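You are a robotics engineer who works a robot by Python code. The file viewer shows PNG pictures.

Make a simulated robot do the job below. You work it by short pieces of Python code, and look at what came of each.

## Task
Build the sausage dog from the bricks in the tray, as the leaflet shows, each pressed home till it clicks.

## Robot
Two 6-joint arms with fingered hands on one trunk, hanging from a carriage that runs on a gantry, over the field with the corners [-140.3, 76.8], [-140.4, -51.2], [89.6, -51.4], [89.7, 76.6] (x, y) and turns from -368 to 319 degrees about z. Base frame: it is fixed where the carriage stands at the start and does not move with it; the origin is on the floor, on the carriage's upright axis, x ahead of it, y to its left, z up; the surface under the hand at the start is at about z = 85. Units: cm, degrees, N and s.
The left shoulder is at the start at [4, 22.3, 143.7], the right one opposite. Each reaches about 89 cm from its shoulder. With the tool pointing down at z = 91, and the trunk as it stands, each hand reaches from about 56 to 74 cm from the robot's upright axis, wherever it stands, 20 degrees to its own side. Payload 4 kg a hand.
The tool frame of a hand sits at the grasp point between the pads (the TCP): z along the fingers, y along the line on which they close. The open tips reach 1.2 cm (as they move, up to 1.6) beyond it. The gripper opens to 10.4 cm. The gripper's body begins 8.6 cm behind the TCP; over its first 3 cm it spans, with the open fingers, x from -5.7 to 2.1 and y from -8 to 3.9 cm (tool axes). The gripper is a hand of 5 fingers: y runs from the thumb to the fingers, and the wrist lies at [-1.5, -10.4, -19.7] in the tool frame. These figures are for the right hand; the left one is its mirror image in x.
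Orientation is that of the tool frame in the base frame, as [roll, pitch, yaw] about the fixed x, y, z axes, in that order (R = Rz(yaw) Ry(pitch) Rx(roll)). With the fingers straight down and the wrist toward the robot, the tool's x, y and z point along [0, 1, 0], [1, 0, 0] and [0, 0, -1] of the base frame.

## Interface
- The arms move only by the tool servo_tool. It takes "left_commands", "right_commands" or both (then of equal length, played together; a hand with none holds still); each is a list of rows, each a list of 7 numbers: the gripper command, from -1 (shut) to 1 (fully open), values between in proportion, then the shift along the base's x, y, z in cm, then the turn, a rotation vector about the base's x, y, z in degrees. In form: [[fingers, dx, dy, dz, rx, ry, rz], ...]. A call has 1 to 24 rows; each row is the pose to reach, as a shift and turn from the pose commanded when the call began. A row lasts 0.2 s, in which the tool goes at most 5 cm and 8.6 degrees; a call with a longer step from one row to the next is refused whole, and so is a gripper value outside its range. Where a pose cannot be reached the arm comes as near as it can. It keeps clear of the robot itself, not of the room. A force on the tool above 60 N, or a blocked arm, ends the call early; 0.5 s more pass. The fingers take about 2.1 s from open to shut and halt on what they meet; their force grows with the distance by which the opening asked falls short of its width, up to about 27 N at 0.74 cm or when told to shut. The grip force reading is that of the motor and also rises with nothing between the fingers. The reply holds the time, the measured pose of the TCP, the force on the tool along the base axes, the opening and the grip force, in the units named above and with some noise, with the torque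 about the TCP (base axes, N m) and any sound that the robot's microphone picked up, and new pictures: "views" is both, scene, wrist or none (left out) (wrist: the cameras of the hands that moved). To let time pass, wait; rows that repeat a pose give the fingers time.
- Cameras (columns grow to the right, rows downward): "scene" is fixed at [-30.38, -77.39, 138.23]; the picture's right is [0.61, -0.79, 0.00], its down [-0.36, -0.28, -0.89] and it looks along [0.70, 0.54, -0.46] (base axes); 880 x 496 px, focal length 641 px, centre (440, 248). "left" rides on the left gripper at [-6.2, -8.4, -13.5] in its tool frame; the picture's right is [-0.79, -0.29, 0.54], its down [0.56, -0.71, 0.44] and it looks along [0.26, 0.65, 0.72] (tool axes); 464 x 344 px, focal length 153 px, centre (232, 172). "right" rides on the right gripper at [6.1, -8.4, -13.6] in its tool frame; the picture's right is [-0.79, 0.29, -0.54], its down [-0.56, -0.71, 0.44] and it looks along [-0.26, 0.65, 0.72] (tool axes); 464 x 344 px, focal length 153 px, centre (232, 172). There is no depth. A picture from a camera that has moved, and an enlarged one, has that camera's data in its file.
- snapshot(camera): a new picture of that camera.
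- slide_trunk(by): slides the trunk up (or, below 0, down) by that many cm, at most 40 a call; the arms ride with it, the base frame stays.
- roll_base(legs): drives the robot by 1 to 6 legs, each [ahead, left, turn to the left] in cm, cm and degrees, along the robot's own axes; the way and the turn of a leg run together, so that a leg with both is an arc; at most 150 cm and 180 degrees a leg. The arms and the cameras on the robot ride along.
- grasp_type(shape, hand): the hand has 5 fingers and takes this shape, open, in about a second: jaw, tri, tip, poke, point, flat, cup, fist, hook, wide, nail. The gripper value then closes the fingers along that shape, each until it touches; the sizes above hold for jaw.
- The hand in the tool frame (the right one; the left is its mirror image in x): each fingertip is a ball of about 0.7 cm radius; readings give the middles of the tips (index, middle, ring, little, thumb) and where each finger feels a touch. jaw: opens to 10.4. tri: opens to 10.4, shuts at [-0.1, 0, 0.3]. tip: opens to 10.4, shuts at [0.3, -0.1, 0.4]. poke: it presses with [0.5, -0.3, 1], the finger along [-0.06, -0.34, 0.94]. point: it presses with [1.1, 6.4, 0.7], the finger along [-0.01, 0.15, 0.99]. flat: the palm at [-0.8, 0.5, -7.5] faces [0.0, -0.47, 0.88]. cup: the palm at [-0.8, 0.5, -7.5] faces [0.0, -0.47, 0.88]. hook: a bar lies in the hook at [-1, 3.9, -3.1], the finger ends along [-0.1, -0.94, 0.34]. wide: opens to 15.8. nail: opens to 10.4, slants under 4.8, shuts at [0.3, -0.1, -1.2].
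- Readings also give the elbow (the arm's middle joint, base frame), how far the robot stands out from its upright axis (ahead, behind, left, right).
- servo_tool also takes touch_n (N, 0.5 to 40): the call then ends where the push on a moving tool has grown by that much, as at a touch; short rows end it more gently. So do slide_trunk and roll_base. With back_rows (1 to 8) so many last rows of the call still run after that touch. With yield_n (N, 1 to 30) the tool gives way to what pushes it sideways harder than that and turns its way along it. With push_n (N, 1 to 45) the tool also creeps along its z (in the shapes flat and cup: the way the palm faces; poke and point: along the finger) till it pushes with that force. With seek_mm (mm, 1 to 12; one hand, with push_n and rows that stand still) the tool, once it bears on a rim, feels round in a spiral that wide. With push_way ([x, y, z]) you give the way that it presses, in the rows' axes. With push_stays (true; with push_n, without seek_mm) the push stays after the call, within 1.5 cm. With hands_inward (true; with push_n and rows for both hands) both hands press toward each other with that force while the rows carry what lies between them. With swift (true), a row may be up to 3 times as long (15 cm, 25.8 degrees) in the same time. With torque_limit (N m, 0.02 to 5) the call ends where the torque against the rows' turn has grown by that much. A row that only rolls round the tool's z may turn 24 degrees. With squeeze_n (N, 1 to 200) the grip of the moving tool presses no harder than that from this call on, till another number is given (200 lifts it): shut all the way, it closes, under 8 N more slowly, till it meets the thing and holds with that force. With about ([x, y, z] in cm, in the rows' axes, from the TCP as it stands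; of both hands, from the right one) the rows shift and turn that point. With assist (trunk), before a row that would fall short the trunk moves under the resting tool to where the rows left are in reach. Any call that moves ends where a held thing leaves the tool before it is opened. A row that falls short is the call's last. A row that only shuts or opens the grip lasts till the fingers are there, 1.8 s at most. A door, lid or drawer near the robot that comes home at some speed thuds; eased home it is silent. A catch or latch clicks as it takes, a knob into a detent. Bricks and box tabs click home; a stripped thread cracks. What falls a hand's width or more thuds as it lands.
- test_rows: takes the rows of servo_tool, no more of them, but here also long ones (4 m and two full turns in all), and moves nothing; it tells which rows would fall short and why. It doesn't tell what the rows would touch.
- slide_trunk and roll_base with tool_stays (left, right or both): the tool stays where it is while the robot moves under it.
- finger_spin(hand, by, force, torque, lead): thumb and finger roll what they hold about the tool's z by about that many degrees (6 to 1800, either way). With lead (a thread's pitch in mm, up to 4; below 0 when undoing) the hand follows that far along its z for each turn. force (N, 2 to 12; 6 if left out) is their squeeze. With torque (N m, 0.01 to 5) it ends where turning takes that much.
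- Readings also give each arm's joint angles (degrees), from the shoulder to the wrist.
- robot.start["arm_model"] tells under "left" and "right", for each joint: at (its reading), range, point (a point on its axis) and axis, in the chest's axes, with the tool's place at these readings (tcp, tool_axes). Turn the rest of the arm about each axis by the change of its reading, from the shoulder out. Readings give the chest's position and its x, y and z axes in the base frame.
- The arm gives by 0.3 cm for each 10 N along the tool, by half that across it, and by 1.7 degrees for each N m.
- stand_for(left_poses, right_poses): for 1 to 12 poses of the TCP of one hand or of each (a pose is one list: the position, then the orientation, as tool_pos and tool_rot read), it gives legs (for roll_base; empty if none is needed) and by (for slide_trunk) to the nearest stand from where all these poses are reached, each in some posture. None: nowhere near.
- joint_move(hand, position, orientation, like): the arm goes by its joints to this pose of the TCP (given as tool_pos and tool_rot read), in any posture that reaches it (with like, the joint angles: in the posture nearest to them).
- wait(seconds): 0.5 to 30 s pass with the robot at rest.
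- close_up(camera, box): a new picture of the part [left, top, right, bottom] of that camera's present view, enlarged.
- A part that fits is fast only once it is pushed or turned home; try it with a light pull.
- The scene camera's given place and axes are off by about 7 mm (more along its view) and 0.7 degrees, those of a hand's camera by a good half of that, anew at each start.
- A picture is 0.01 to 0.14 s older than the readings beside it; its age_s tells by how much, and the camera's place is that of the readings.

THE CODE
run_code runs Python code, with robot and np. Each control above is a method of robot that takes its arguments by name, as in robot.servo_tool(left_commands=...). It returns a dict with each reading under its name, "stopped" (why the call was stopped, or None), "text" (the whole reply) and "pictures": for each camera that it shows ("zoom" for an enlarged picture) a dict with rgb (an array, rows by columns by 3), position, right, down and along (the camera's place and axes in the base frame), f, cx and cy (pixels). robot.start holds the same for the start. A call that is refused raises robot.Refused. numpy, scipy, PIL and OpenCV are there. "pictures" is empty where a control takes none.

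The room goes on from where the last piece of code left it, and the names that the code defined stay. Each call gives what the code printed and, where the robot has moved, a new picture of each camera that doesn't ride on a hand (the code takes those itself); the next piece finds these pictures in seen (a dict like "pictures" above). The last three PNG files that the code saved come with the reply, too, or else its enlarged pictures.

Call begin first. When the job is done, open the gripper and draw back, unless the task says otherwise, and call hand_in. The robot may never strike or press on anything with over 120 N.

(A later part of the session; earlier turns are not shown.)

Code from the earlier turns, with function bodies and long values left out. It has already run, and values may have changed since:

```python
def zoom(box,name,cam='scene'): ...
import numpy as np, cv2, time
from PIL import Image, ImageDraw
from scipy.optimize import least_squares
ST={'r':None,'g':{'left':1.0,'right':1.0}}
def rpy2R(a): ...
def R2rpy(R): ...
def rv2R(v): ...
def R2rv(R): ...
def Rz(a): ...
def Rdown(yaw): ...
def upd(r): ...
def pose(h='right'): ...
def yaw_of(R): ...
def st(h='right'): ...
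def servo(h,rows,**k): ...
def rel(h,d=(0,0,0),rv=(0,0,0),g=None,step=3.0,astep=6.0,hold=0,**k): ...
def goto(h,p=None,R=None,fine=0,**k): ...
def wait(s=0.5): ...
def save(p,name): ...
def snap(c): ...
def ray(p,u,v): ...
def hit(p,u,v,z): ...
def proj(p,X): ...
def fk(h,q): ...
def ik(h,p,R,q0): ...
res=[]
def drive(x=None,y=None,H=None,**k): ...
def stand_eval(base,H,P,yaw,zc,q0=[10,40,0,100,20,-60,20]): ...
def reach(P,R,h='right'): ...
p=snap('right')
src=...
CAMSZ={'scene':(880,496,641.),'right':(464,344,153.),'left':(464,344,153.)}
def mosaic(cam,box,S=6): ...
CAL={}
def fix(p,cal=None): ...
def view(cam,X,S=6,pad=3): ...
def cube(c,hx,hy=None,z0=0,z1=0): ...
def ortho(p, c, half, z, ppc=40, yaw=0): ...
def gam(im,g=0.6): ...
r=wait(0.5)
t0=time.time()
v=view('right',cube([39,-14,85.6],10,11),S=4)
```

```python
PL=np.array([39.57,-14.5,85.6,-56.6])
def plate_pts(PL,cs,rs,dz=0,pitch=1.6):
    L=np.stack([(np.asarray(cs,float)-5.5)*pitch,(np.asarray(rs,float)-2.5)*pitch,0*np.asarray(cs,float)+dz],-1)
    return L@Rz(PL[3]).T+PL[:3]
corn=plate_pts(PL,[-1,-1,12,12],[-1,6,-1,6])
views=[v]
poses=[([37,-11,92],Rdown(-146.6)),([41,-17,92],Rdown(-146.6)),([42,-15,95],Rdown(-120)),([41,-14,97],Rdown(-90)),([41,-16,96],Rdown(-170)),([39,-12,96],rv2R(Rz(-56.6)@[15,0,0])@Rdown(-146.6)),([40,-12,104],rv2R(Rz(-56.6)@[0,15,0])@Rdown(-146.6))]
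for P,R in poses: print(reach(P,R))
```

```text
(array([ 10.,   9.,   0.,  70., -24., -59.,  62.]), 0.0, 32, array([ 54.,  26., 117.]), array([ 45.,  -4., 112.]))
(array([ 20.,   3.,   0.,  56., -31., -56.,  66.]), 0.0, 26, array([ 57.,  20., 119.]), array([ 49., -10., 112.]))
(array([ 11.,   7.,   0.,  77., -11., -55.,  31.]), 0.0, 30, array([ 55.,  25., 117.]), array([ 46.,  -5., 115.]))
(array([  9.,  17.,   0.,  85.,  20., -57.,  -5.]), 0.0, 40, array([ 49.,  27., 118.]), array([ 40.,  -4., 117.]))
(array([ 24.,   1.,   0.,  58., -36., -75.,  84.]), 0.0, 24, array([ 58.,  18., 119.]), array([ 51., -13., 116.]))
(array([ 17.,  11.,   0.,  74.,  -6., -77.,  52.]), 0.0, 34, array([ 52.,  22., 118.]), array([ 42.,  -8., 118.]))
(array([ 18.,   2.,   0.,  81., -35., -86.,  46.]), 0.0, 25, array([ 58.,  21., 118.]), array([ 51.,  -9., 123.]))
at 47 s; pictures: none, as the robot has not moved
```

```python
tipviews=[]
for P,R in poses:
    r=goto('right',P,R);r=wait(0.5);st()
    views.append(view('right',corn,S=4))
    tv=view('scene',cube(pose()[0],4,4,-2,5),S=6);tv['tp'],tv['tR']=pose();tv['tips']=r['right_fingertips'];tipviews.append(tv)
def tile(ims,w=3,sz=(500,500)):
    out=[]
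    for im in ims:
        s=min(sz[0]/im.shape[1],sz[1]/im.shape[0]);i2=cv2.resize(im,None,fx=s,fy=s,interpolation=cv2.INTER_AREA if s<1 else cv2.INTER_CUBIC);c=np.zeros((sz[1],sz[0],3),np.uint8);i2=i2[:sz[1],:sz[0]];c[:i2.shape[0],:i2.shape[1]]=i2;out.append(c)
    while len(out)%w:out.append(0*out[0])
    return np.vstack([np.hstack(out[i:i+w]) for i in range(0,len(out),w)])
save(tile([ortho(v,PL,(11,6.5),86.0,ppc=25,yaw=PL[3]) for v in views],3,(550,325)),'a.png')
```

```text
right p [ 36.71 -11.03  91.78] yaw -146.7 z [ 0.003  0.004 -1.   ] F [-0.11, -0.02, -0.16] w 4.11 gf 0.2 q [10.7, 8.8, 0.0, 68.5, -23.8, -58.4, 62.2] base [82.32, 36.92, -93.2] chest 149.68
right p [ 41.05 -17.43  91.93] yaw -146.8 z [-0.004 -0.    -1.   ] F [-0.2, -0.19, 0.21] w 4.11 gf 0.2 q [21.5, 2.9, 0.0, 53.9, -32.2, -55.7, 66.5] base [82.32, 36.92, -93.2] chest 149.68
right p [ 41.98 -14.77  95.11] yaw -120.1 z [ 0.005 -0.003 -1.   ] F [0.32, 0.07, 0.07] w 4.11 gf 0.0 q [10.8, 7.1, 0.0, 77.4, -10.8, -55.2, 30.9] base [82.32, 36.92, -93.2] chest 149.68
right p [ 41.06 -13.95  97.03] yaw -90.0 z [-0.002  0.002 -1.   ] F [-0.42, 0.06, 0.15] w 4.11 gf 0.0 q [9.1, 16.8, 0.0, 85.0, 20.2, -57.5, -6.0] base [82.32, 36.92, -93.2] chest 149.68
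right p [ 41.02 -15.8   95.88] yaw -169.9 z [-0.001 -0.004 -1.   ] F [-0.62, -0.03, -0.01] w 4.11 gf 0.1 q [24.0, 0.8, 0.0, 57.2, -36.6, -74.6, 84.1] base [82.32, 36.92, -93.2] chest 149.68
right p [ 39.03 -12.12  96.1 ] yaw -146.6 z [ 0.215  0.142 -0.966] F [0.2, -0.25, 0.12] w 4.11 gf 0.2 q [17.5, 10.9, 0.0, 73.2, -6.7, -76.9, 51.7] base [82.32, 36.92, -93.2] chest 149.68
right p [ 40.08 -12.07 104.1 ] yaw -146.4 z [-0.142  0.226 -0.964] F [0.23, 0.11, 0.15] w 4.11 gf 0.1 q [18.7, 1.7, 0.0, 79.9, -35.6, -85.6, 46.0] base [82.32, 36.92, -93.2] chest 149.68
at 61 s; pictures: scene, a.png
```

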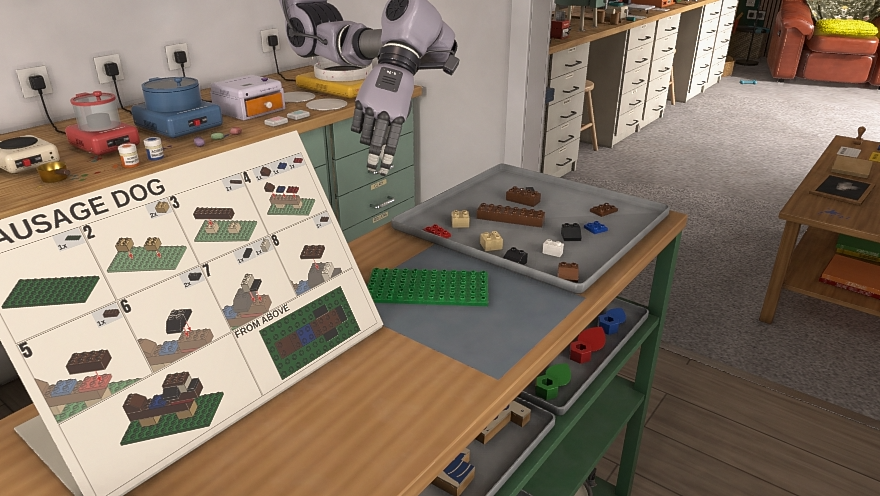

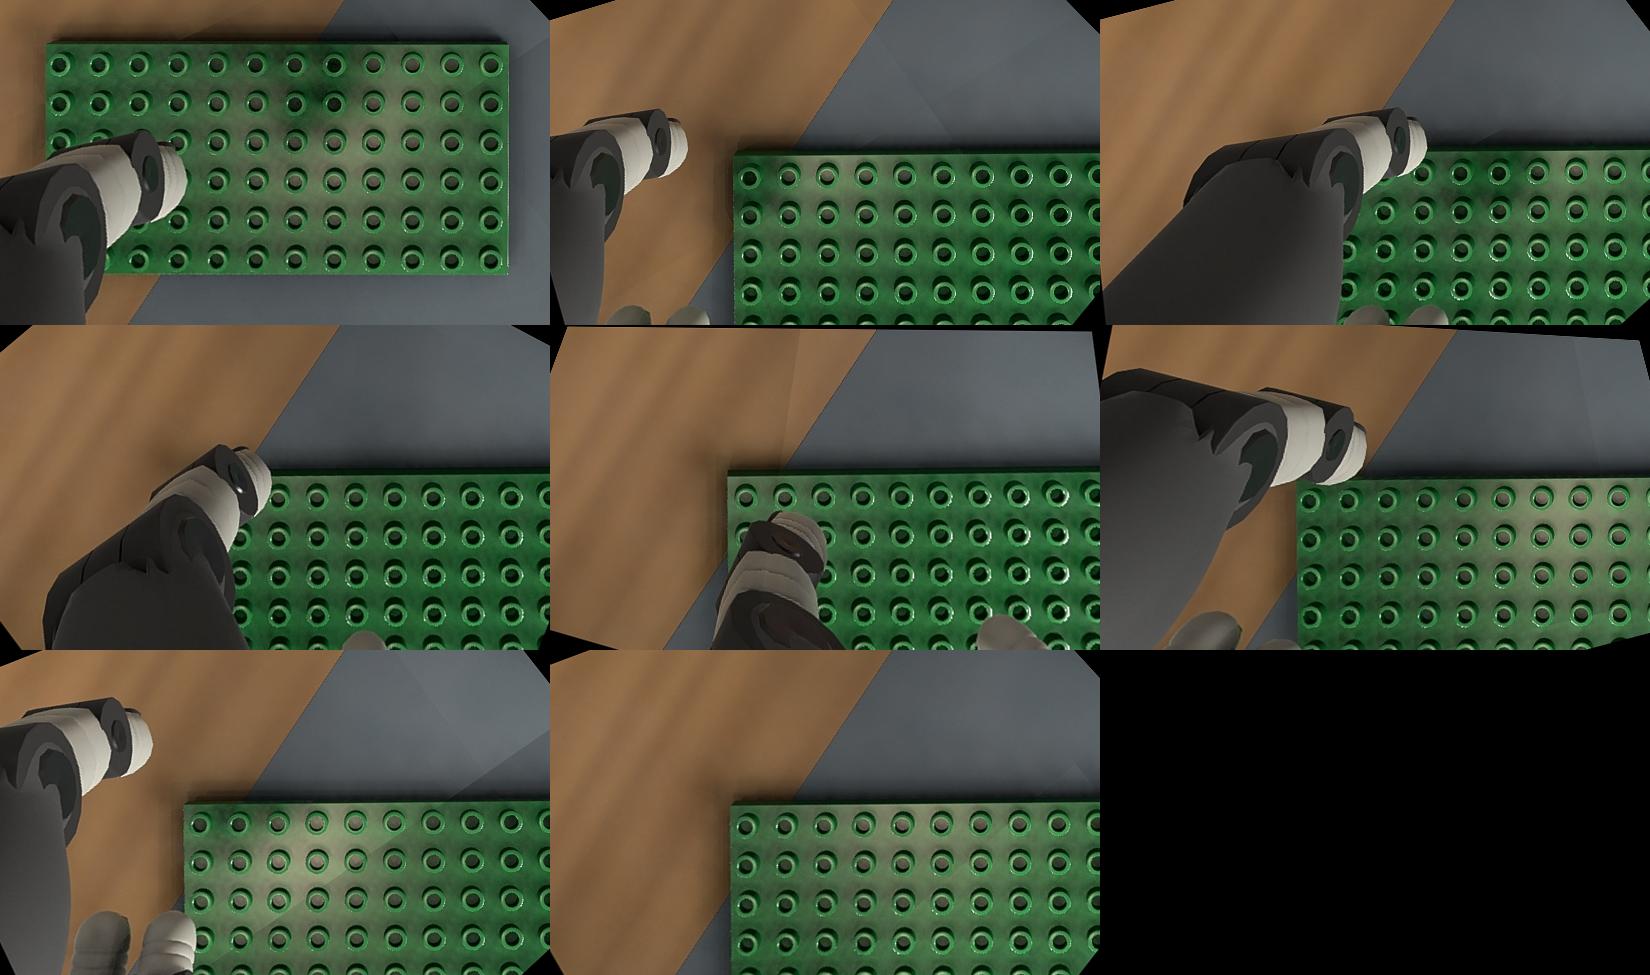

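```python
save(tile([t['rgb'] for t in tipviews],4,(400,480)),'a.png')
print(ST['r']['text'])
zoom([340,220,520,320],'b.png')
PL=np.array([38.9,-21.65,85.6,-56.6])
corn=plate_pts(PL,[-1,-1,12,12],[-1,6,-1,6])
v=view('right',corn,S=4);save(ortho(v,PL,(11,6.5),86.0,ppc=40,yaw=PL[3]),'c.png')
```

```text
t: 61.5
left_tool_pos: [119.31, -24.71, 176.33]
left_tool_rot: [96.6, -9.4, 14.4]
left_ft_force: [-0.6, 0.6, -0.5]
left_mean force: [0.29, 0.32, 0.18]
left_ft_torque: [0.0, 0.0, 0.01]
left_gripper_width: 10.37
left_grip_force: 0.0
left_shape: jaw
left_fingertips: [[-1.04, 5.78, 0.25], [1.03, 5.88, 0.42], [3.07, 5.92, -0.02], [5.48, 5.5, -1.84], [-0.05, -5.83, 0.23]]
left_joint angles: [62.2, 20.5, 0.0, 112.1, 0.4, -55.3, -0.1]
left_elbow: [114.4, 0.75, 137.59]
right_tool_pos: [40.08, -12.07, 104.1]
right_tool_rot: [-179.6, 15.5, -56.3]
right_ft_force: [-0.3, -0.1, -0.4]
right_mean force: [0.23, 0.11, 0.15]
right_ft_torque: [0.0, -0.01, -0.01]
right_gripper_width: 4.11
right_grip_force: 0.1
right_shape: tri
right_fingertips: [[0.8, 2.81, 0.39], [-0.96, 2.82, 0.42], [-2.54, -0.72, -5.5], [-4.21, -0.98, -6.16], [-0.05, -2.94, 0.17]]
right_joint angles: [18.7, 1.7, 0.0, 79.9, -35.6, -85.6, 46.0]
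right_elbow: [57.46, 20.33, 117.89]
trunk travel left (down, up): [-75.1, 4.9]
robot x, y, heading: [82.32, 36.92, -93.2]
stands out: [61.8, 9.4, 45.6, 44.8]
chest position: [82.29, 36.97, 149.68]
chest axes: [[-0.0615, -0.9981, 0.0], [0.9981, -0.0615, 0.0], [0.0, 0.0, 1.0]]
at 61 s; pictures: a.png, b.png, c.png
```

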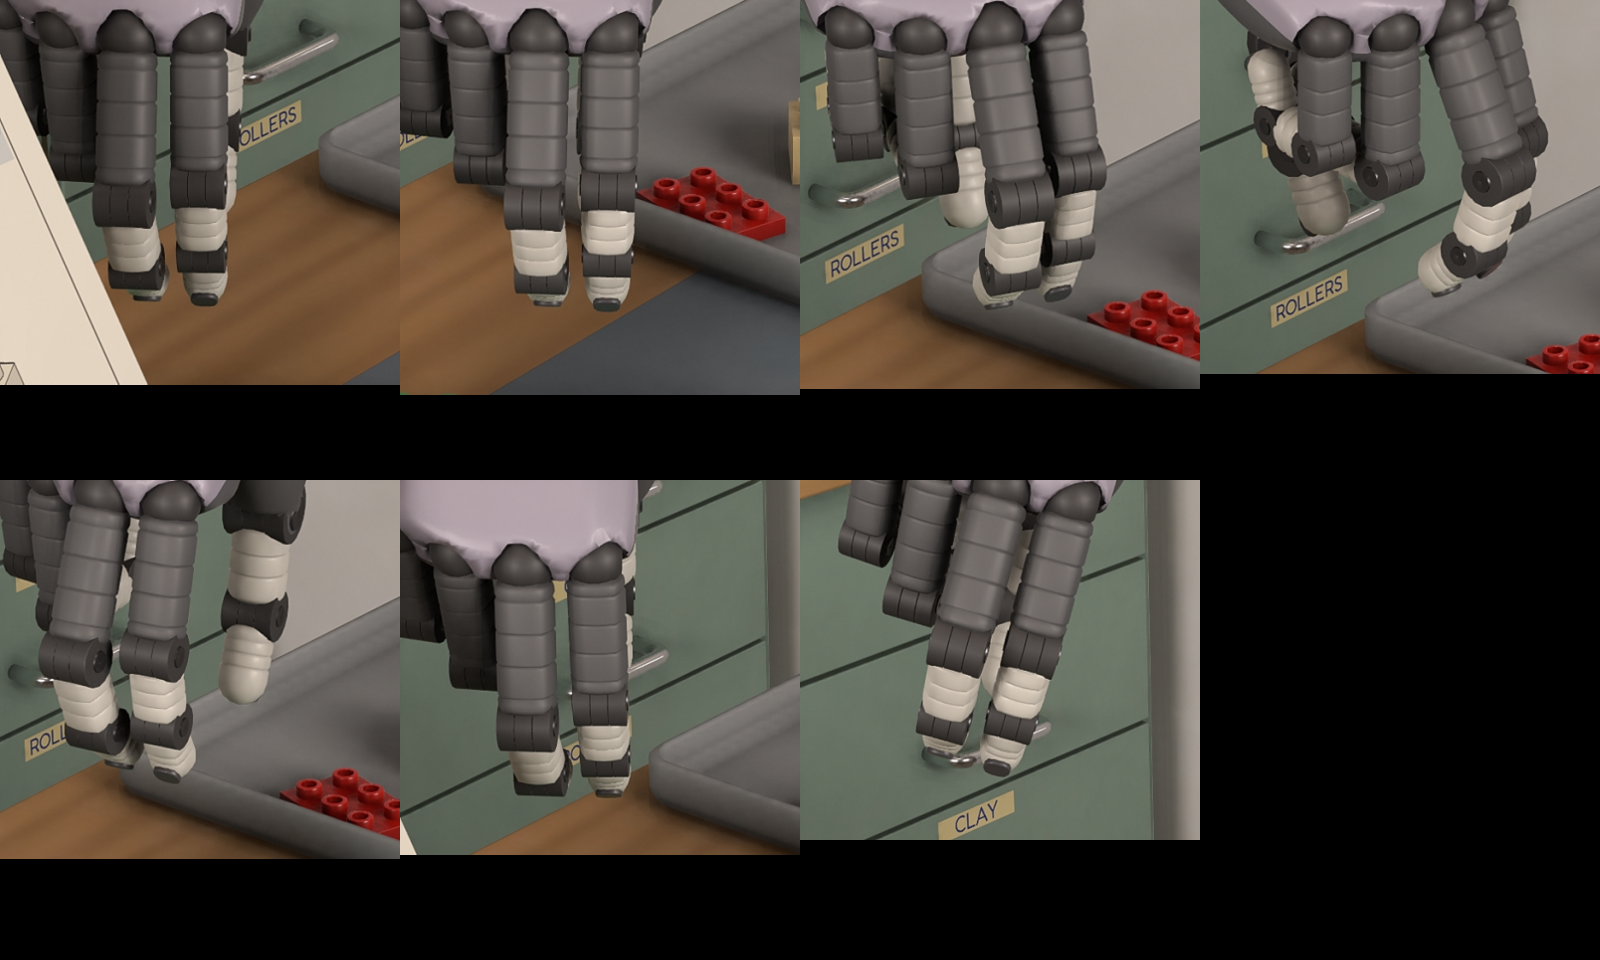

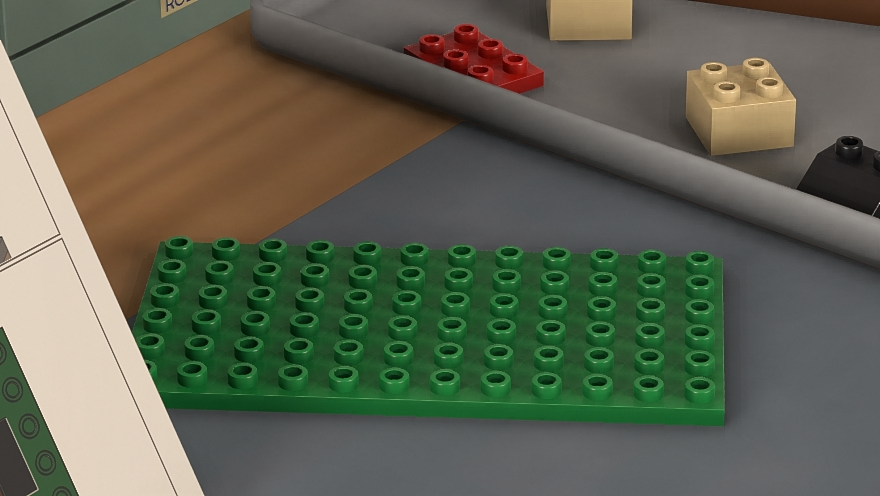

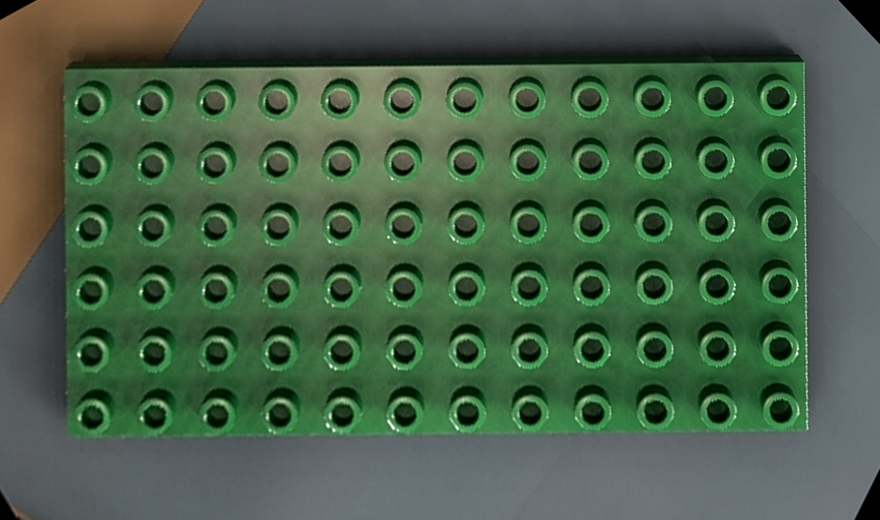

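```python
src=r'''
RIN,ROUT=0.27,0.46
def ring_score(im,ppc,rads=(RIN,),sig=1.0):
    g=cv2.GaussianBlur(np.sqrt(im.astype(np.float32)+4),(0,0),sig)
    gx=np.stack([cv2.Sobel(g[...,c],cv2.CV_32F,1,0) for c in range(3)],-1);gy=np.stack([cv2.Sobel(g[...,c],cv2.CV_32F,0,1) for c in range(3)],-1)
    a=(gx*gx).sum(-1);b=(gy*gy).sum(-1);c=(gx*gy).sum(-1);m=a+b
    w=1/(np.sqrt(m+1e-6)*np.sqrt(m+np.percentile(m,90)))
    c2=(a-b)*w;s2=2*c*w
    n=int(max(rads)*ppc+4);y,x=np.mgrid[-n:n+1,-n:n+1].astype(np.float32);rr=np.hypot(x,y)+1e-6
    K=sum(np.exp(-(rr-r*ppc)**2/2/1.0) for r in rads);K/=K.sum()
    return cv2.filter2D(c2,-1,(K*(x*x-y*y)/rr**2).astype(np.float32))+cv2.filter2D(s2,-1,(K*2*x*y/rr**2).astype(np.float32))
def find_studs(p,X,search=0.4,ppc=50,rads=(RIN,),thr=0.35):
    # X: predicted stud-top centres (same z). returns pixel uv, score, world pts
    X=np.array(X,float);c=(X.min(0)+X.max(0))/2;hx=(X[:,0].max()-X[:,0].min())/2+search+0.8;hy=(X[:,1].max()-X[:,1].min())/2+search+0.8
    im=ortho(p,c,(hx,hy),X[0,2],ppc);S=ring_score(im,ppc,rads);out=[];sc=[];n=int(search*ppc)
    for x in X:
        i=int((hy-(x[1]-c[1]))*ppc);j=int((x[0]-c[0]+hx)*ppc)
        w=S[i-n:i+n+1,j-n:j+n+1];a,b=np.unravel_index(w.argmax(),w.shape);a+=i-n;b+=j-n
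        da=0.5*(S[a-1,b]-S[a+1,b])/(S[a-1,b]-2*S[a,b]+S[a+1,b]-1e-9);db=0.5*(S[a,b-1]-S[a,b+1])/(S[a,b-1]-2*S[a,b]+S[a,b+1]-1e-9)
        out.append([c[0]-hx+(b+np.clip(db,-1,1)+.5)/ppc,c[1]+hy-(a+np.clip(da,-1,1)+.5)/ppc,x[2]]);sc.append(S[a,b])
    out=np.array(out);return proj(p,out),np.array(sc),out
def plate_pts(PL,cs,rs,dz=0,pitch=1.6):
    L=np.stack([(np.asarray(cs,float)-5.5)*pitch,(np.asarray(rs,float)-2.5)*pitch,0*np.asarray(cs,float)+dz],-1)
    return L@Rz(PL[3]).T+PL[:3]
def tile(ims,w=3,sz=(500,500)):
    out=[]
    for im in ims:
        s=min(sz[0]/im.shape[1],sz[1]/im.shape[0]);i2=cv2.resize(im,None,fx=s,fy=s,interpolation=cv2.INTER_AREA if s<1 else cv2.INTER_CUBIC);c=np.zeros((sz[1],sz[0],3),np.uint8);i2=i2[:sz[1],:sz[0]];c[:i2.shape[0],:i2.shape[1]]=i2;out.append(c)
    while len(out)%w:out.append(0*out[0])
    return np.vstack([np.hstack(out[i:i+w]) for i in range(0,len(out),w)])
CC,RR_=[a.ravel() for a in np.meshgrid(np.arange(12),np.arange(6))]
'''
open('lib1.py','a').write(src);exec(src)
vs=views[1:-1]+[v]
PLt=np.array([38.8,-21.6,86.0,-56.3])
for rin in [0.24,0.26,0.28,0.3,0.32,0.42,0.44,0.46,0.48,0.5]:
    uv,s,W=find_studs(v,plate_pts(PLt,CC,RR_,pitch=1.565),rads=(rin,));print(rin,np.median(s).round(3))
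save(ortho(vs[0],plate_pts(PLt,[2],[4])[0],(2.5,2),86.0,ppc=150,yaw=PL[3]),'a.png')
```

```text
0.24 0.608
0.26 0.75
0.28 0.833
0.3 0.781
0.32 0.677
0.42 0.57
0.44 0.599
0.46 0.617
0.48 0.577
0.5 0.523
at 61 s; pictures: a.png
```

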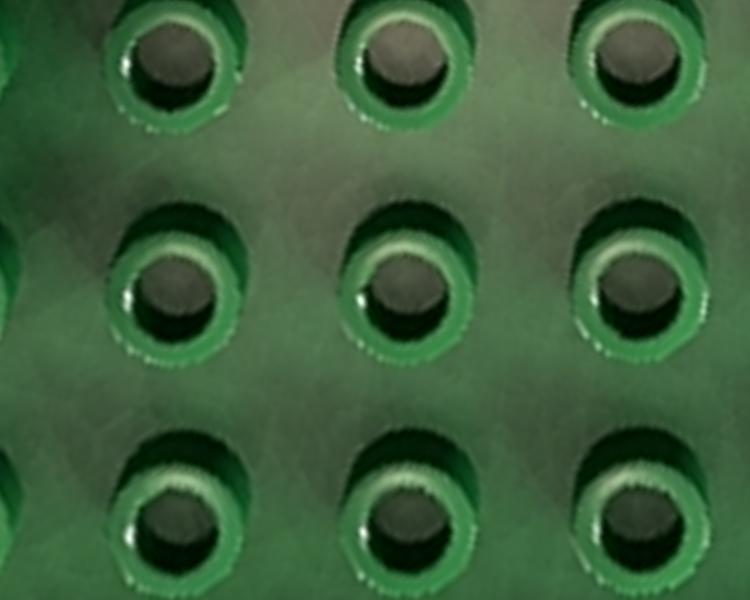

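```python
RIN=0.285
obs=[]
for p in vs:
    uv,s,W=find_studs(p,plate_pts(PLt,CC,RR_,pitch=1.56),search=0.55,rads=(0.28,0.46))
    ok=s>0.5;obs.append((p,uv[ok],CC[ok],RR_[ok]));print(ok.sum(),end=' ')
def resid(x,obs,split=False):
    out=[]
    for p,uv,c,r_ in obs:
        pf=fix(p,x[:6]);X=plate_pts(x[6:10],c,r_,pitch=x[10])
        dist=(X-pf['position'])@pf['along']
        out.append((proj(pf,X)-uv)*(dist/pf['f'])[:,None])
    return out if split else np.concatenate(out).ravel()
x0=np.r_[np.zeros(6),PLt,1.6]
s=least_squares(resid,x0,args=(obs,),loss='soft_l1',f_scale=0.02);print('\n',s.x)
for o in resid(s.x,obs,True):print(np.median(o,0),np.median(np.abs(o-np.median(o,0)),0))
s2=least_squares(lambda x:resid(np.r_[x,1.6],obs),s.x[:10],loss='soft_l1',f_scale=0.02);print(s2.x)
for o in resid(np.r_[s2.x,1.6],obs,True):print(np.median(o,0),np.median(np.abs(o-np.median(o,0)),0))
```

```text
58 43 43 37 50 60 72 
 [  0.687   0.496  -0.622   0.226  -0.333  -0.93   38.903 -21.953  86.509 -55.315   1.592]
[-0.021  0.011] [0.017 0.006]
[-0.001 -0.023] [0.007 0.007]
[-0.071  0.034] [0.017 0.007]
[0.063 0.007] [0.02  0.014]
[0.064 0.004] [0.012 0.011]
[-0.069  0.035] [0.04  0.034]
[-0.001 -0.034] [0.038 0.036]
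[  0.737   0.539  -0.59    0.208  -0.326  -0.996  38.895 -21.993  86.48  -55.323]
[-0.008  0.019] [0.016 0.007]
[-0.014 -0.036] [0.009 0.009]
[-0.075  0.027] [0.013 0.005]
[0.068 0.005] [0.018 0.011]
[0.057 0.001] [0.013 0.013]
[-0.057  0.03 ] [0.05  0.036]
[-0.005 -0.043] [0.018 0.035]
at 61 s; pictures: none, as the robot has not moved
```

```python
PLx=s2.x[6:10]
def projd(pf,X,fs=1,k1=0):
    d=X-pf['position'];a=d@pf['along'];xy=np.stack([d@pf['right']/a,d@pf['down']/a],-1)
    xy=xy*(1+k1*(xy**2).sum(-1,keepdims=True))*fs
    return xy*pf['f']+[pf['cx'],pf['cy']]
def res2(x,split=False,free=True):
    out=[]
    for i,(p,uv,c,r_) in enumerate(obs):
        pf=fix(p,x[2+6*i:8+6*i]);X=plate_pts(PLx,c,r_)
        out.append(projd(pf,X,*((x[0],x[1]) if free else (1,0)))-uv)
    return out if split else np.concatenate(out).ravel()
for free in [True,False]:
    s3=least_squares(res2,np.r_[1,0,np.tile(s2.x[:6],len(obs))],loss='soft_l1',f_scale=0.3,kwargs=dict(free=free))
    print(s3.x[:2],s3.cost);print(s3.x[2:].reshape(-1,6));print([np.median(np.abs(o)).round(2) for o in res2(s3.x,True,free)])
for p,_,_,_ in obs:
    pos,a,b,c=p['raw'];print(p['tR'].T@(pos-p['tp']),p['tR'].T@c,p['tR'].T@a)
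```

```text
[ 0.991 -0.005] 77.34158391121967
[[ 0.559  0.007 -0.622  0.389 -0.386 -0.636]
 [ 0.689 -0.028 -0.508  0.445 -0.382 -0.798]
 [ 0.612 -0.131 -0.59   0.459 -0.36  -0.645]
 [ 0.708 -0.062 -0.502  0.585 -0.319 -0.531]
 [-0.279 -0.995 -0.347  1.038 -0.82  -0.597]
 [-0.393  1.074 -1.414  0.015 -0.931 -1.065]
 [-0.044 -1.177 -1.178  1.194 -0.925 -0.3  ]]
[np.float64(0.09), np.float64(0.07), np.float64(0.06), np.float64(0.07), np.float64(0.68), np.float64(0.4), np.float64(0.52)]
[-5.214 -1.061] 77.7786001712388
[[ 0.589 -0.248 -0.632  0.497 -0.373 -0.839]
 [ 0.675 -0.094 -0.507  0.473 -0.384 -1.009]
 [ 0.596 -0.188 -0.587  0.489 -0.365 -0.905]
 [ 0.644 -0.112 -0.501  0.613 -0.35  -0.808]
 [-0.315 -1.165 -0.314  1.128 -0.835 -0.835]
 [-0.307  0.928 -1.397  0.083 -0.89  -1.316]
 [-0.045 -1.372 -1.216  1.319 -0.936 -0.596]]
[np.float64(0.07), np.float64(0.08), np.float64(0.05), np.float64(0.07), np.float64(0.72), np.float64(0.42), np.float64(0.52)]
[  6.159  -8.465 -13.707] [-0.26   0.646  0.718] [-0.79   0.286 -0.543]
[  5.964  -8.463 -13.59 ] [-0.258  0.646  0.719] [-0.789  0.289 -0.542]
[  6.125  -8.479 -13.588] [-0.257  0.648  0.717] [-0.788  0.289 -0.543]
[  6.126  -8.524 -13.556] [-0.255  0.646  0.719] [-0.788  0.291 -0.542]
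[  6.266  -8.427 -13.543] [-0.26   0.646  0.717] [-0.787  0.288 -0.545]
[  6.098  -8.339 -13.531] [-0.257  0.646  0.719] [-0.788  0.291 -0.543]
[  5.951  -8.483 -13.494] [-0.255  0.648  0.718] [-0.789  0.289 -0.541]
at 61 s; pictures: none, as the robot has not moved
```

```python
ims=[]
rs=res2(s3.x,True,False)
for i in [4,5,6]:
    p,uv,c,r_=obs[i];im=p['rgb'].copy()
    for a,d in zip(uv,rs[i]):
        cv2.circle(im,tuple((a-.5).round().astype(int).tolist()),1,(255,0,0),-1);cv2.line(im,tuple(a.astype(int).tolist()),tuple((a+8*d).astype(int).tolist()),(255,255,0),1)
    x0,y0=np.maximum(uv.min(0)-20,0).astype(int);x1,y1=(uv.max(0)+20).astype(int);ims.append(im[y0:y1,x0:x1])
save(tile(ims,3,(640,640)),'a.png')
```

```text
at 61 s; pictures: a.png
```

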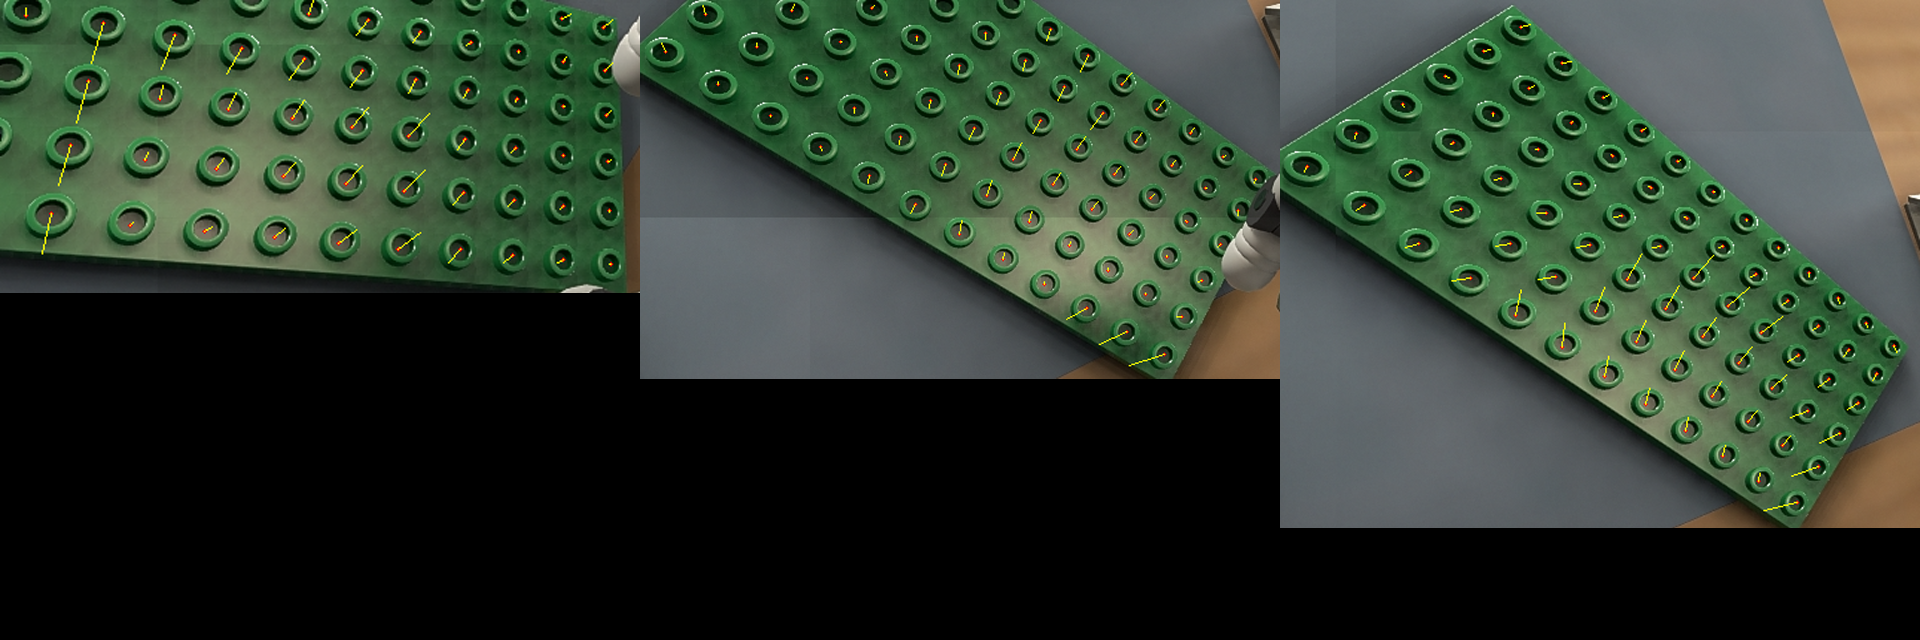

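```python
T=[]
for bx in [[20,100,136,186],[60,100,176,186],[61,101,177,187],[62,102,178,188],[60,130,176,216],[90,130,206,216],[63,103,179,189],[60,100,176,186]]:
    p=robot.close_up(camera='right',box=bx)['pictures']['zoom'];T.append(p);print(bx,p['f'],p['cx'],p['cy'],(232-bx[0])*4,(172-bx[1])*4,p['position'],p['along'],p['age_s'])
ref=T[1]
for p in T:
    A=np.array([[1,0,ref['cx']-p['cx']],[0,1,ref['cy']-p['cy']]],float)
    w=cv2.warpAffine(p['rgb'],A,(464,344))[125:340,125:300,1].astype(np.float32);g=ref['rgb'][125:340,125:300,1].astype(np.float32)
    print(cv2.phaseCorrelate(g,w,cv2.createHanningWindow(g.shape[::-1],cv2.CV_32F)))
save(tile([p['rgb'] for p in T],4,(464,344)),'a.png')
```

```text
[20, 100, 136, 186] 612.0 848.0 288.0 848 288 [ 52.25 -15.2  115.57] [-0.778  0.008 -0.628] 0.03
[60, 100, 176, 186] 612.0 688.0 288.0 688 288 [ 52.25 -15.2  115.57] [-0.778  0.008 -0.628] 0.03
[61, 101, 177, 187] 612.0 684.0 284.0 684 284 [ 52.25 -15.2  115.57] [-0.778  0.008 -0.628] 0.03
[62, 102, 178, 188] 612.0 680.0 280.0 680 280 [ 52.25 -15.2  115.57] [-0.778  0.008 -0.628] 0.03
[60, 130, 176, 216] 612.0 688.0 168.0 688 168 [ 52.25 -15.2  115.57] [-0.778  0.008 -0.628] 0.03
[90, 130, 206, 216] 612.0 568.0 168.0 568 168 [ 52.25 -15.2  115.57] [-0.778  0.008 -0.628] 0.03
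[63, 103, 179, 189] 612.0 676.0 276.0 676 276 [ 52.25 -15.2  115.57] [-0.778  0.008 -0.628] 0.03
[60, 100, 176, 186] 612.0 688.0 288.0 688 288 [ 52.25 -15.2  115.57] [-0.778  0.008 -0.628] 0.03
((-0.011097856575148057, 0.002336542970098776), 0.9987209089498952)
((0.0, 0.0), 1.0)
((-0.0279722265258755, -0.02234741754277536), 0.9717023154835642)
((-0.0019037319021038002, -0.005640671567675781), 0.9957742166371993)
((-0.003323958989497555, -0.0065410466456512495), 0.9954371413453617)
((0.00356840610086806, -0.000850734277094034), 0.9989319600686124)
((-0.024937566177186454, -0.017373434630172824), 0.9683770451526093)
((0.006543930078137805, 0.009744788450603892), 0.997009499156426)
at 61 s; pictures: a.png
```

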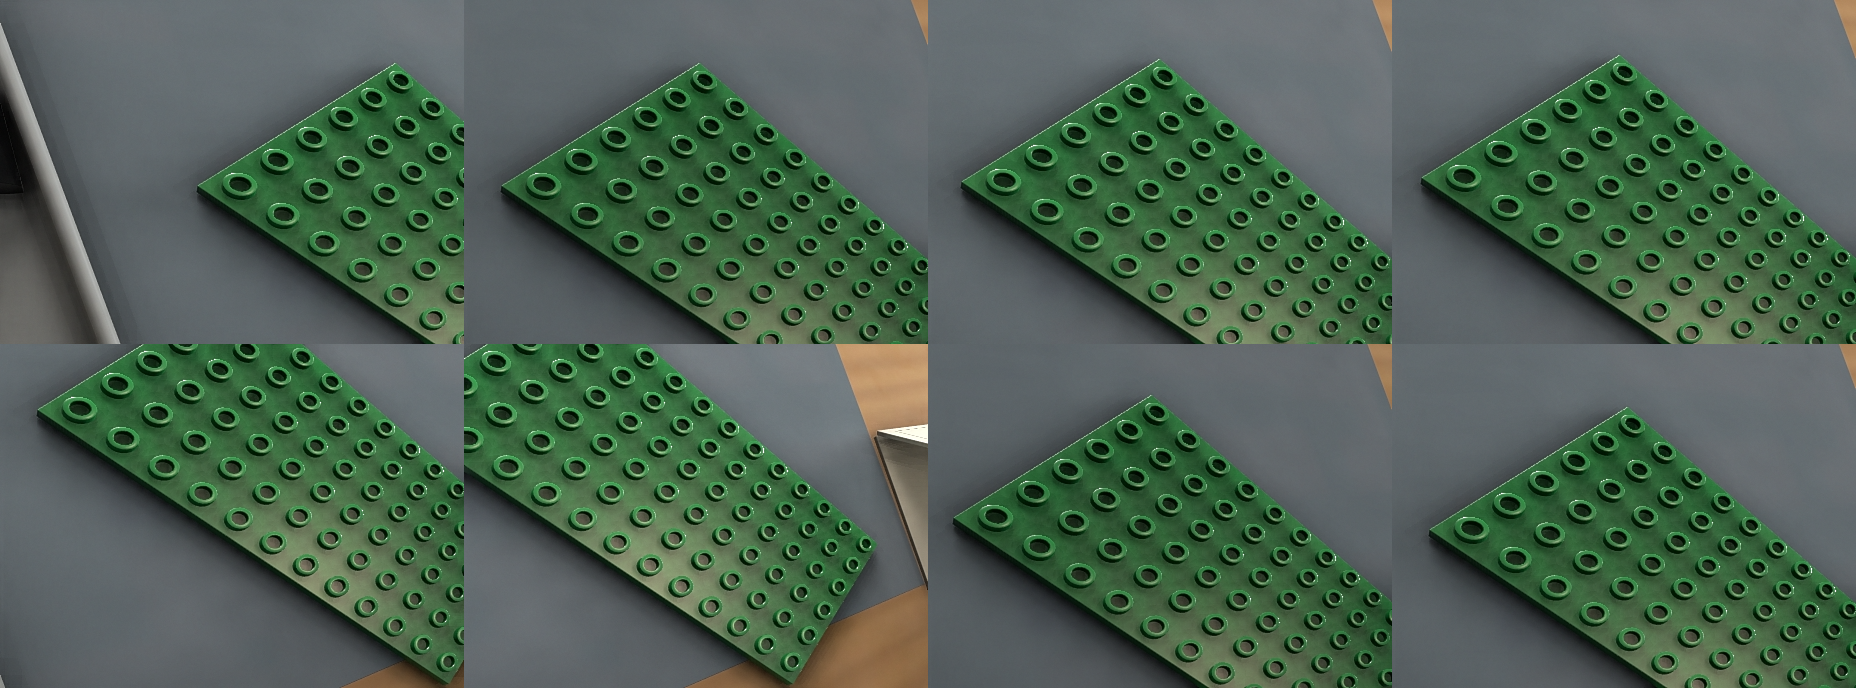

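```python
src=r'''
def ring_score(im,ppc,rads=(RIN,),sig=1.0,mode='green'):
    f=im.astype(np.float32)
    g=(f[...,1]-0.8*f[...,0]) if mode=='green' else f.mean(-1)
    g=cv2.GaussianBlur(g,(0,0),sig)
    gx=cv2.Sobel(g,cv2.CV_32F,1,0);gy=cv2.Sobel(g,cv2.CV_32F,0,1);m=np.hypot(gx,gy);w=1/(m+np.percentile(m,85)+1e-3)
    n=int(max(rads)*ppc+4);y,x=np.mgrid[-n:n+1,-n:n+1].astype(np.float32);rr=np.hypot(x,y)+1e-6
    K=np.exp(-(rr-rads[0]*ppc)**2/2/1.0);K/=K.sum()
    if len(rads)>1:
        K2=np.exp(-(rr-rads[1]*ppc)**2/2/1.0);K=K-0.5*K2/K2.sum()
    return cv2.filter2D(gx*w,-1,(K*x/rr).astype(np.float32))+cv2.filter2D(gy*w,-1,(K*y/rr).astype(np.float32))
'''
open('lib1.py','a').write(src);exec(src)
obs=[]
for p in vs:
    pf=fix(p,s2.x[:6])
    uv,sc_,W=find_studs(pf,plate_pts(PLx,CC,RR_),search=0.3,rads=(0.29,))
    ok=sc_>0.35;obs.append((p,uv[ok],CC[ok],RR_[ok]));print(ok.sum(),np.median(sc_[ok]).round(2),end='; ')
for free in [True,False]:
    s3=least_squares(res2,np.r_[1,0,np.tile(s2.x[:6],len(obs))],loss='soft_l1',f_scale=0.3,kwargs=dict(free=free))
    print(s3.x[:2],s3.cost);print(s3.x[2:].reshape(-1,6));print([np.median(np.abs(o)).round(2) for o in res2(s3.x,True,free)])
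```

```text
60 0.85; 47 0.87; 45 0.86; 43 0.85; 52 0.85; 62 0.84; 72 0.81; [ 0.997 -0.001] 3.515013602900662
[[ 0.646 -0.146 -0.581  0.457 -0.338 -0.8  ]
 [ 0.642 -0.098 -0.531  0.481 -0.398 -0.964]
 [ 0.528 -0.196 -0.606  0.497 -0.4   -0.871]
 [ 0.585 -0.078 -0.503  0.592 -0.388 -0.758]
 [ 0.648 -0.142 -0.442  0.621 -0.362 -0.931]
 [ 0.476  0.195 -0.596  0.333 -0.366 -0.996]
 [ 0.541  0.057 -0.485  0.499 -0.409 -0.867]]
[np.float64(0.05), np.float64(0.04), np.float64(0.06), np.float64(0.06), np.float64(0.06), np.float64(0.05), np.float64(0.04)]
[-2.143  1.883] 3.6079545930900756
[[ 0.668 -0.187 -0.576  0.472 -0.328 -0.854]
 [ 0.637 -0.116 -0.529  0.488 -0.399 -1.023]
 [ 0.523 -0.214 -0.604  0.506 -0.402 -0.946]
 [ 0.573 -0.085 -0.505  0.596 -0.394 -0.836]
 [ 0.635 -0.158 -0.442  0.627 -0.367 -0.995]
 [ 0.493  0.18  -0.592  0.339 -0.357 -1.066]
 [ 0.55  -0.006 -0.481  0.53  -0.403 -0.935]]
[np.float64(0.05), np.float64(0.04), np.float64(0.06), np.float64(0.06), np.float64(0.06), np.float64(0.05), np.float64(0.04)]
at 61 s; pictures: none, as the robot has not moved
```

```python
PLA=Rz(PLx[3]);cams=[]
for i,(p,_,_,_) in enumerate(obs):
    pf=fix(p,s3.x[2+6*i:8+6*i]);A=np.stack([pf['right'],pf['down'],pf['along']],1)
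    cams.append((PLA.T@(pf['position']-PLx[:3]),PLA.T@A))   # camera in plate frame
M0=np.array([[-0.79,0.29,-0.54],[-0.56,-0.71,0.44],[-0.26,0.65,0.72]]).T;U,_,Vt=np.linalg.svd(M0);M0=U@Vt;m0=np.array([6.1,-8.4,-13.6])
def he(x,mode,split=False):
    out=[]
    for (p,_,_,_),(cp,cA) in zip(obs,cams):
        if mode==0:
            pf=fix(p,x[:6]);A=np.stack([pf['right'],pf['down'],pf['along']],1);pos=pf['position']
        else:
            A=p['tR']@M0;pos=p['tp']+p['tR']@m0+A@x[3:6];A=A@rv2R(x[:3])
        Rp=A@cA.T; 
        tcp_in_plate=Rz(x[9]).T@(p['tp']-x[6:9])
        out.append(np.r_[pos+Rp@(tcp_in_plate-cp)-p['tp'],0.3*R2rv(Rp@Rz(x[9]).T)])
    return np.array(out) if split else np.array(out).ravel()
for mode in [0,1]:
    s4=least_squares(he,np.r_[s2.x[:6],PLx],args=(mode,));print(mode,s4.x,s4.cost);print(he(s4.x,mode,True)/[1,1,1,.3,.3,.3])
```

```text
0 [  0.338   0.085  -0.215   0.351  -0.235  -0.662  38.779 -21.879  86.122 -55.763] 0.030186089173533482
[[ 0.011 -0.021  0.118  0.054  0.018 -0.118]
 [-0.018  0.023 -0.051  0.042 -0.022 -0.037]
 [-0.043 -0.026  0.016 -0.097  0.069 -0.072]
 [ 0.053  0.022  0.029  0.015  0.001  0.029]
 [ 0.076 -0.062 -0.083  0.114 -0.021  0.008]
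 [-0.067  0.01  -0.039 -0.105 -0.162  0.067]
 [-0.012  0.054  0.01  -0.063  0.013  0.093]]
1 [  0.241   0.157  -0.226   0.204  -0.243  -0.642  38.82  -21.966  86.053 -55.885] 0.026195846138213397
[[-0.053 -0.025 -0.015  0.048 -0.004  0.096]
 [ 0.021 -0.11  -0.053  0.022  0.034  0.023]
 [-0.05   0.024 -0.008 -0.008  0.019 -0.12 ]
 [ 0.034  0.025  0.065 -0.049  0.047 -0.098]
 [ 0.024  0.054 -0.065 -0.04  -0.054  0.056]
 [-0.001  0.064  0.038 -0.136 -0.099 -0.001]
 [ 0.025 -0.033  0.037  0.064  0.044  0.003]]
at 61 s; pictures: none, as the robot has not moved
```

```python
src=r'''
M0=np.array([[-0.79,0.29,-0.54],[-0.56,-0.71,0.44],[-0.26,0.65,0.72]]).T;_U,_,_Vt=np.linalg.svd(M0);M0=_U@_Vt;m0=np.array([6.1,-8.4,-13.6])
CAL['right']=np.array([0.338,0.085,-0.215,0.351,-0.235,-0.662]);CALT=np.array([0.241,0.157,-0.226,0.204,-0.243,-0.642])
MC=M0@rv2R((CALT[:3]+CAL['right'][:3])/2);mc=m0+M0@((CALT[3:]+CAL['right'][3:])/2)
def camA(p): return np.stack([p['right'],p['down'],p['along']],1)
def setcam(p,pos,A):
    o=dict(p);o.update(position=np.array(pos,float),right=A[:,0],down=A[:,1],along=A[:,2]);return o
def hview(X,S=6,pad=3):
    # right hand camera, pose = mean of the two readings; also gives the tool pose that goes with it
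    p=view('right',X,S,pad);A1=camA(p);A2=p['tR']@M0@rv2R(CALT[:3]);pos2=p['tp']+p['tR']@(m0+M0@CALT[3:])
    A=rv2R(0.5*R2rv(A2@A1.T))@A1
    return setcam(p,(p['position']+pos2)/2,A)
def tool_from_cam(p):
    R=camA(p)@MC.T;return p['position']-R@mc,R
'''
open('lib1.py','a').write(src);exec(src)
PL=np.array([38.8,-21.92,86.08,-55.8])
print(reach([58,-22,103],Rdown(-110)),reach([72,-22,103],Rdown(-110)))
r=goto('right',[56,-24,103],Rdown(-110));r=wait();st()
tv1=hview(cube([70,-23,86],19,19),S=4);print(tv1['rgb'].shape)
save(gam(ortho(tv1,[70,-23],20,86.5,ppc=30),0.75),'a.png')
```

```text
(array([ 21., -12.,   0.,  78., -24., -64.,  21.]), 0.0, 11, array([ 66.,  19., 119.]), array([ 60., -12., 123.])) (array([ 24., -23.,   0.,  68., -31., -63.,  26.]), 2.94, 0, array([ 72.,  18., 122.]), array([ 70., -14., 123.]))
right p [ 55.95 -24.1  102.73] yaw -110.3 z [ 0.    -0.004 -1.   ] F [0.07, 0.01, -0.08] w 4.11 gf 0.0 q [24.7, -9.1, 0.0, 72.3, -21.4, -62.2, 22.0] base [82.32, 36.92, -93.2] chest 149.68
(1060, 856, 3)
at 64 s; pictures: scene, a.png
```

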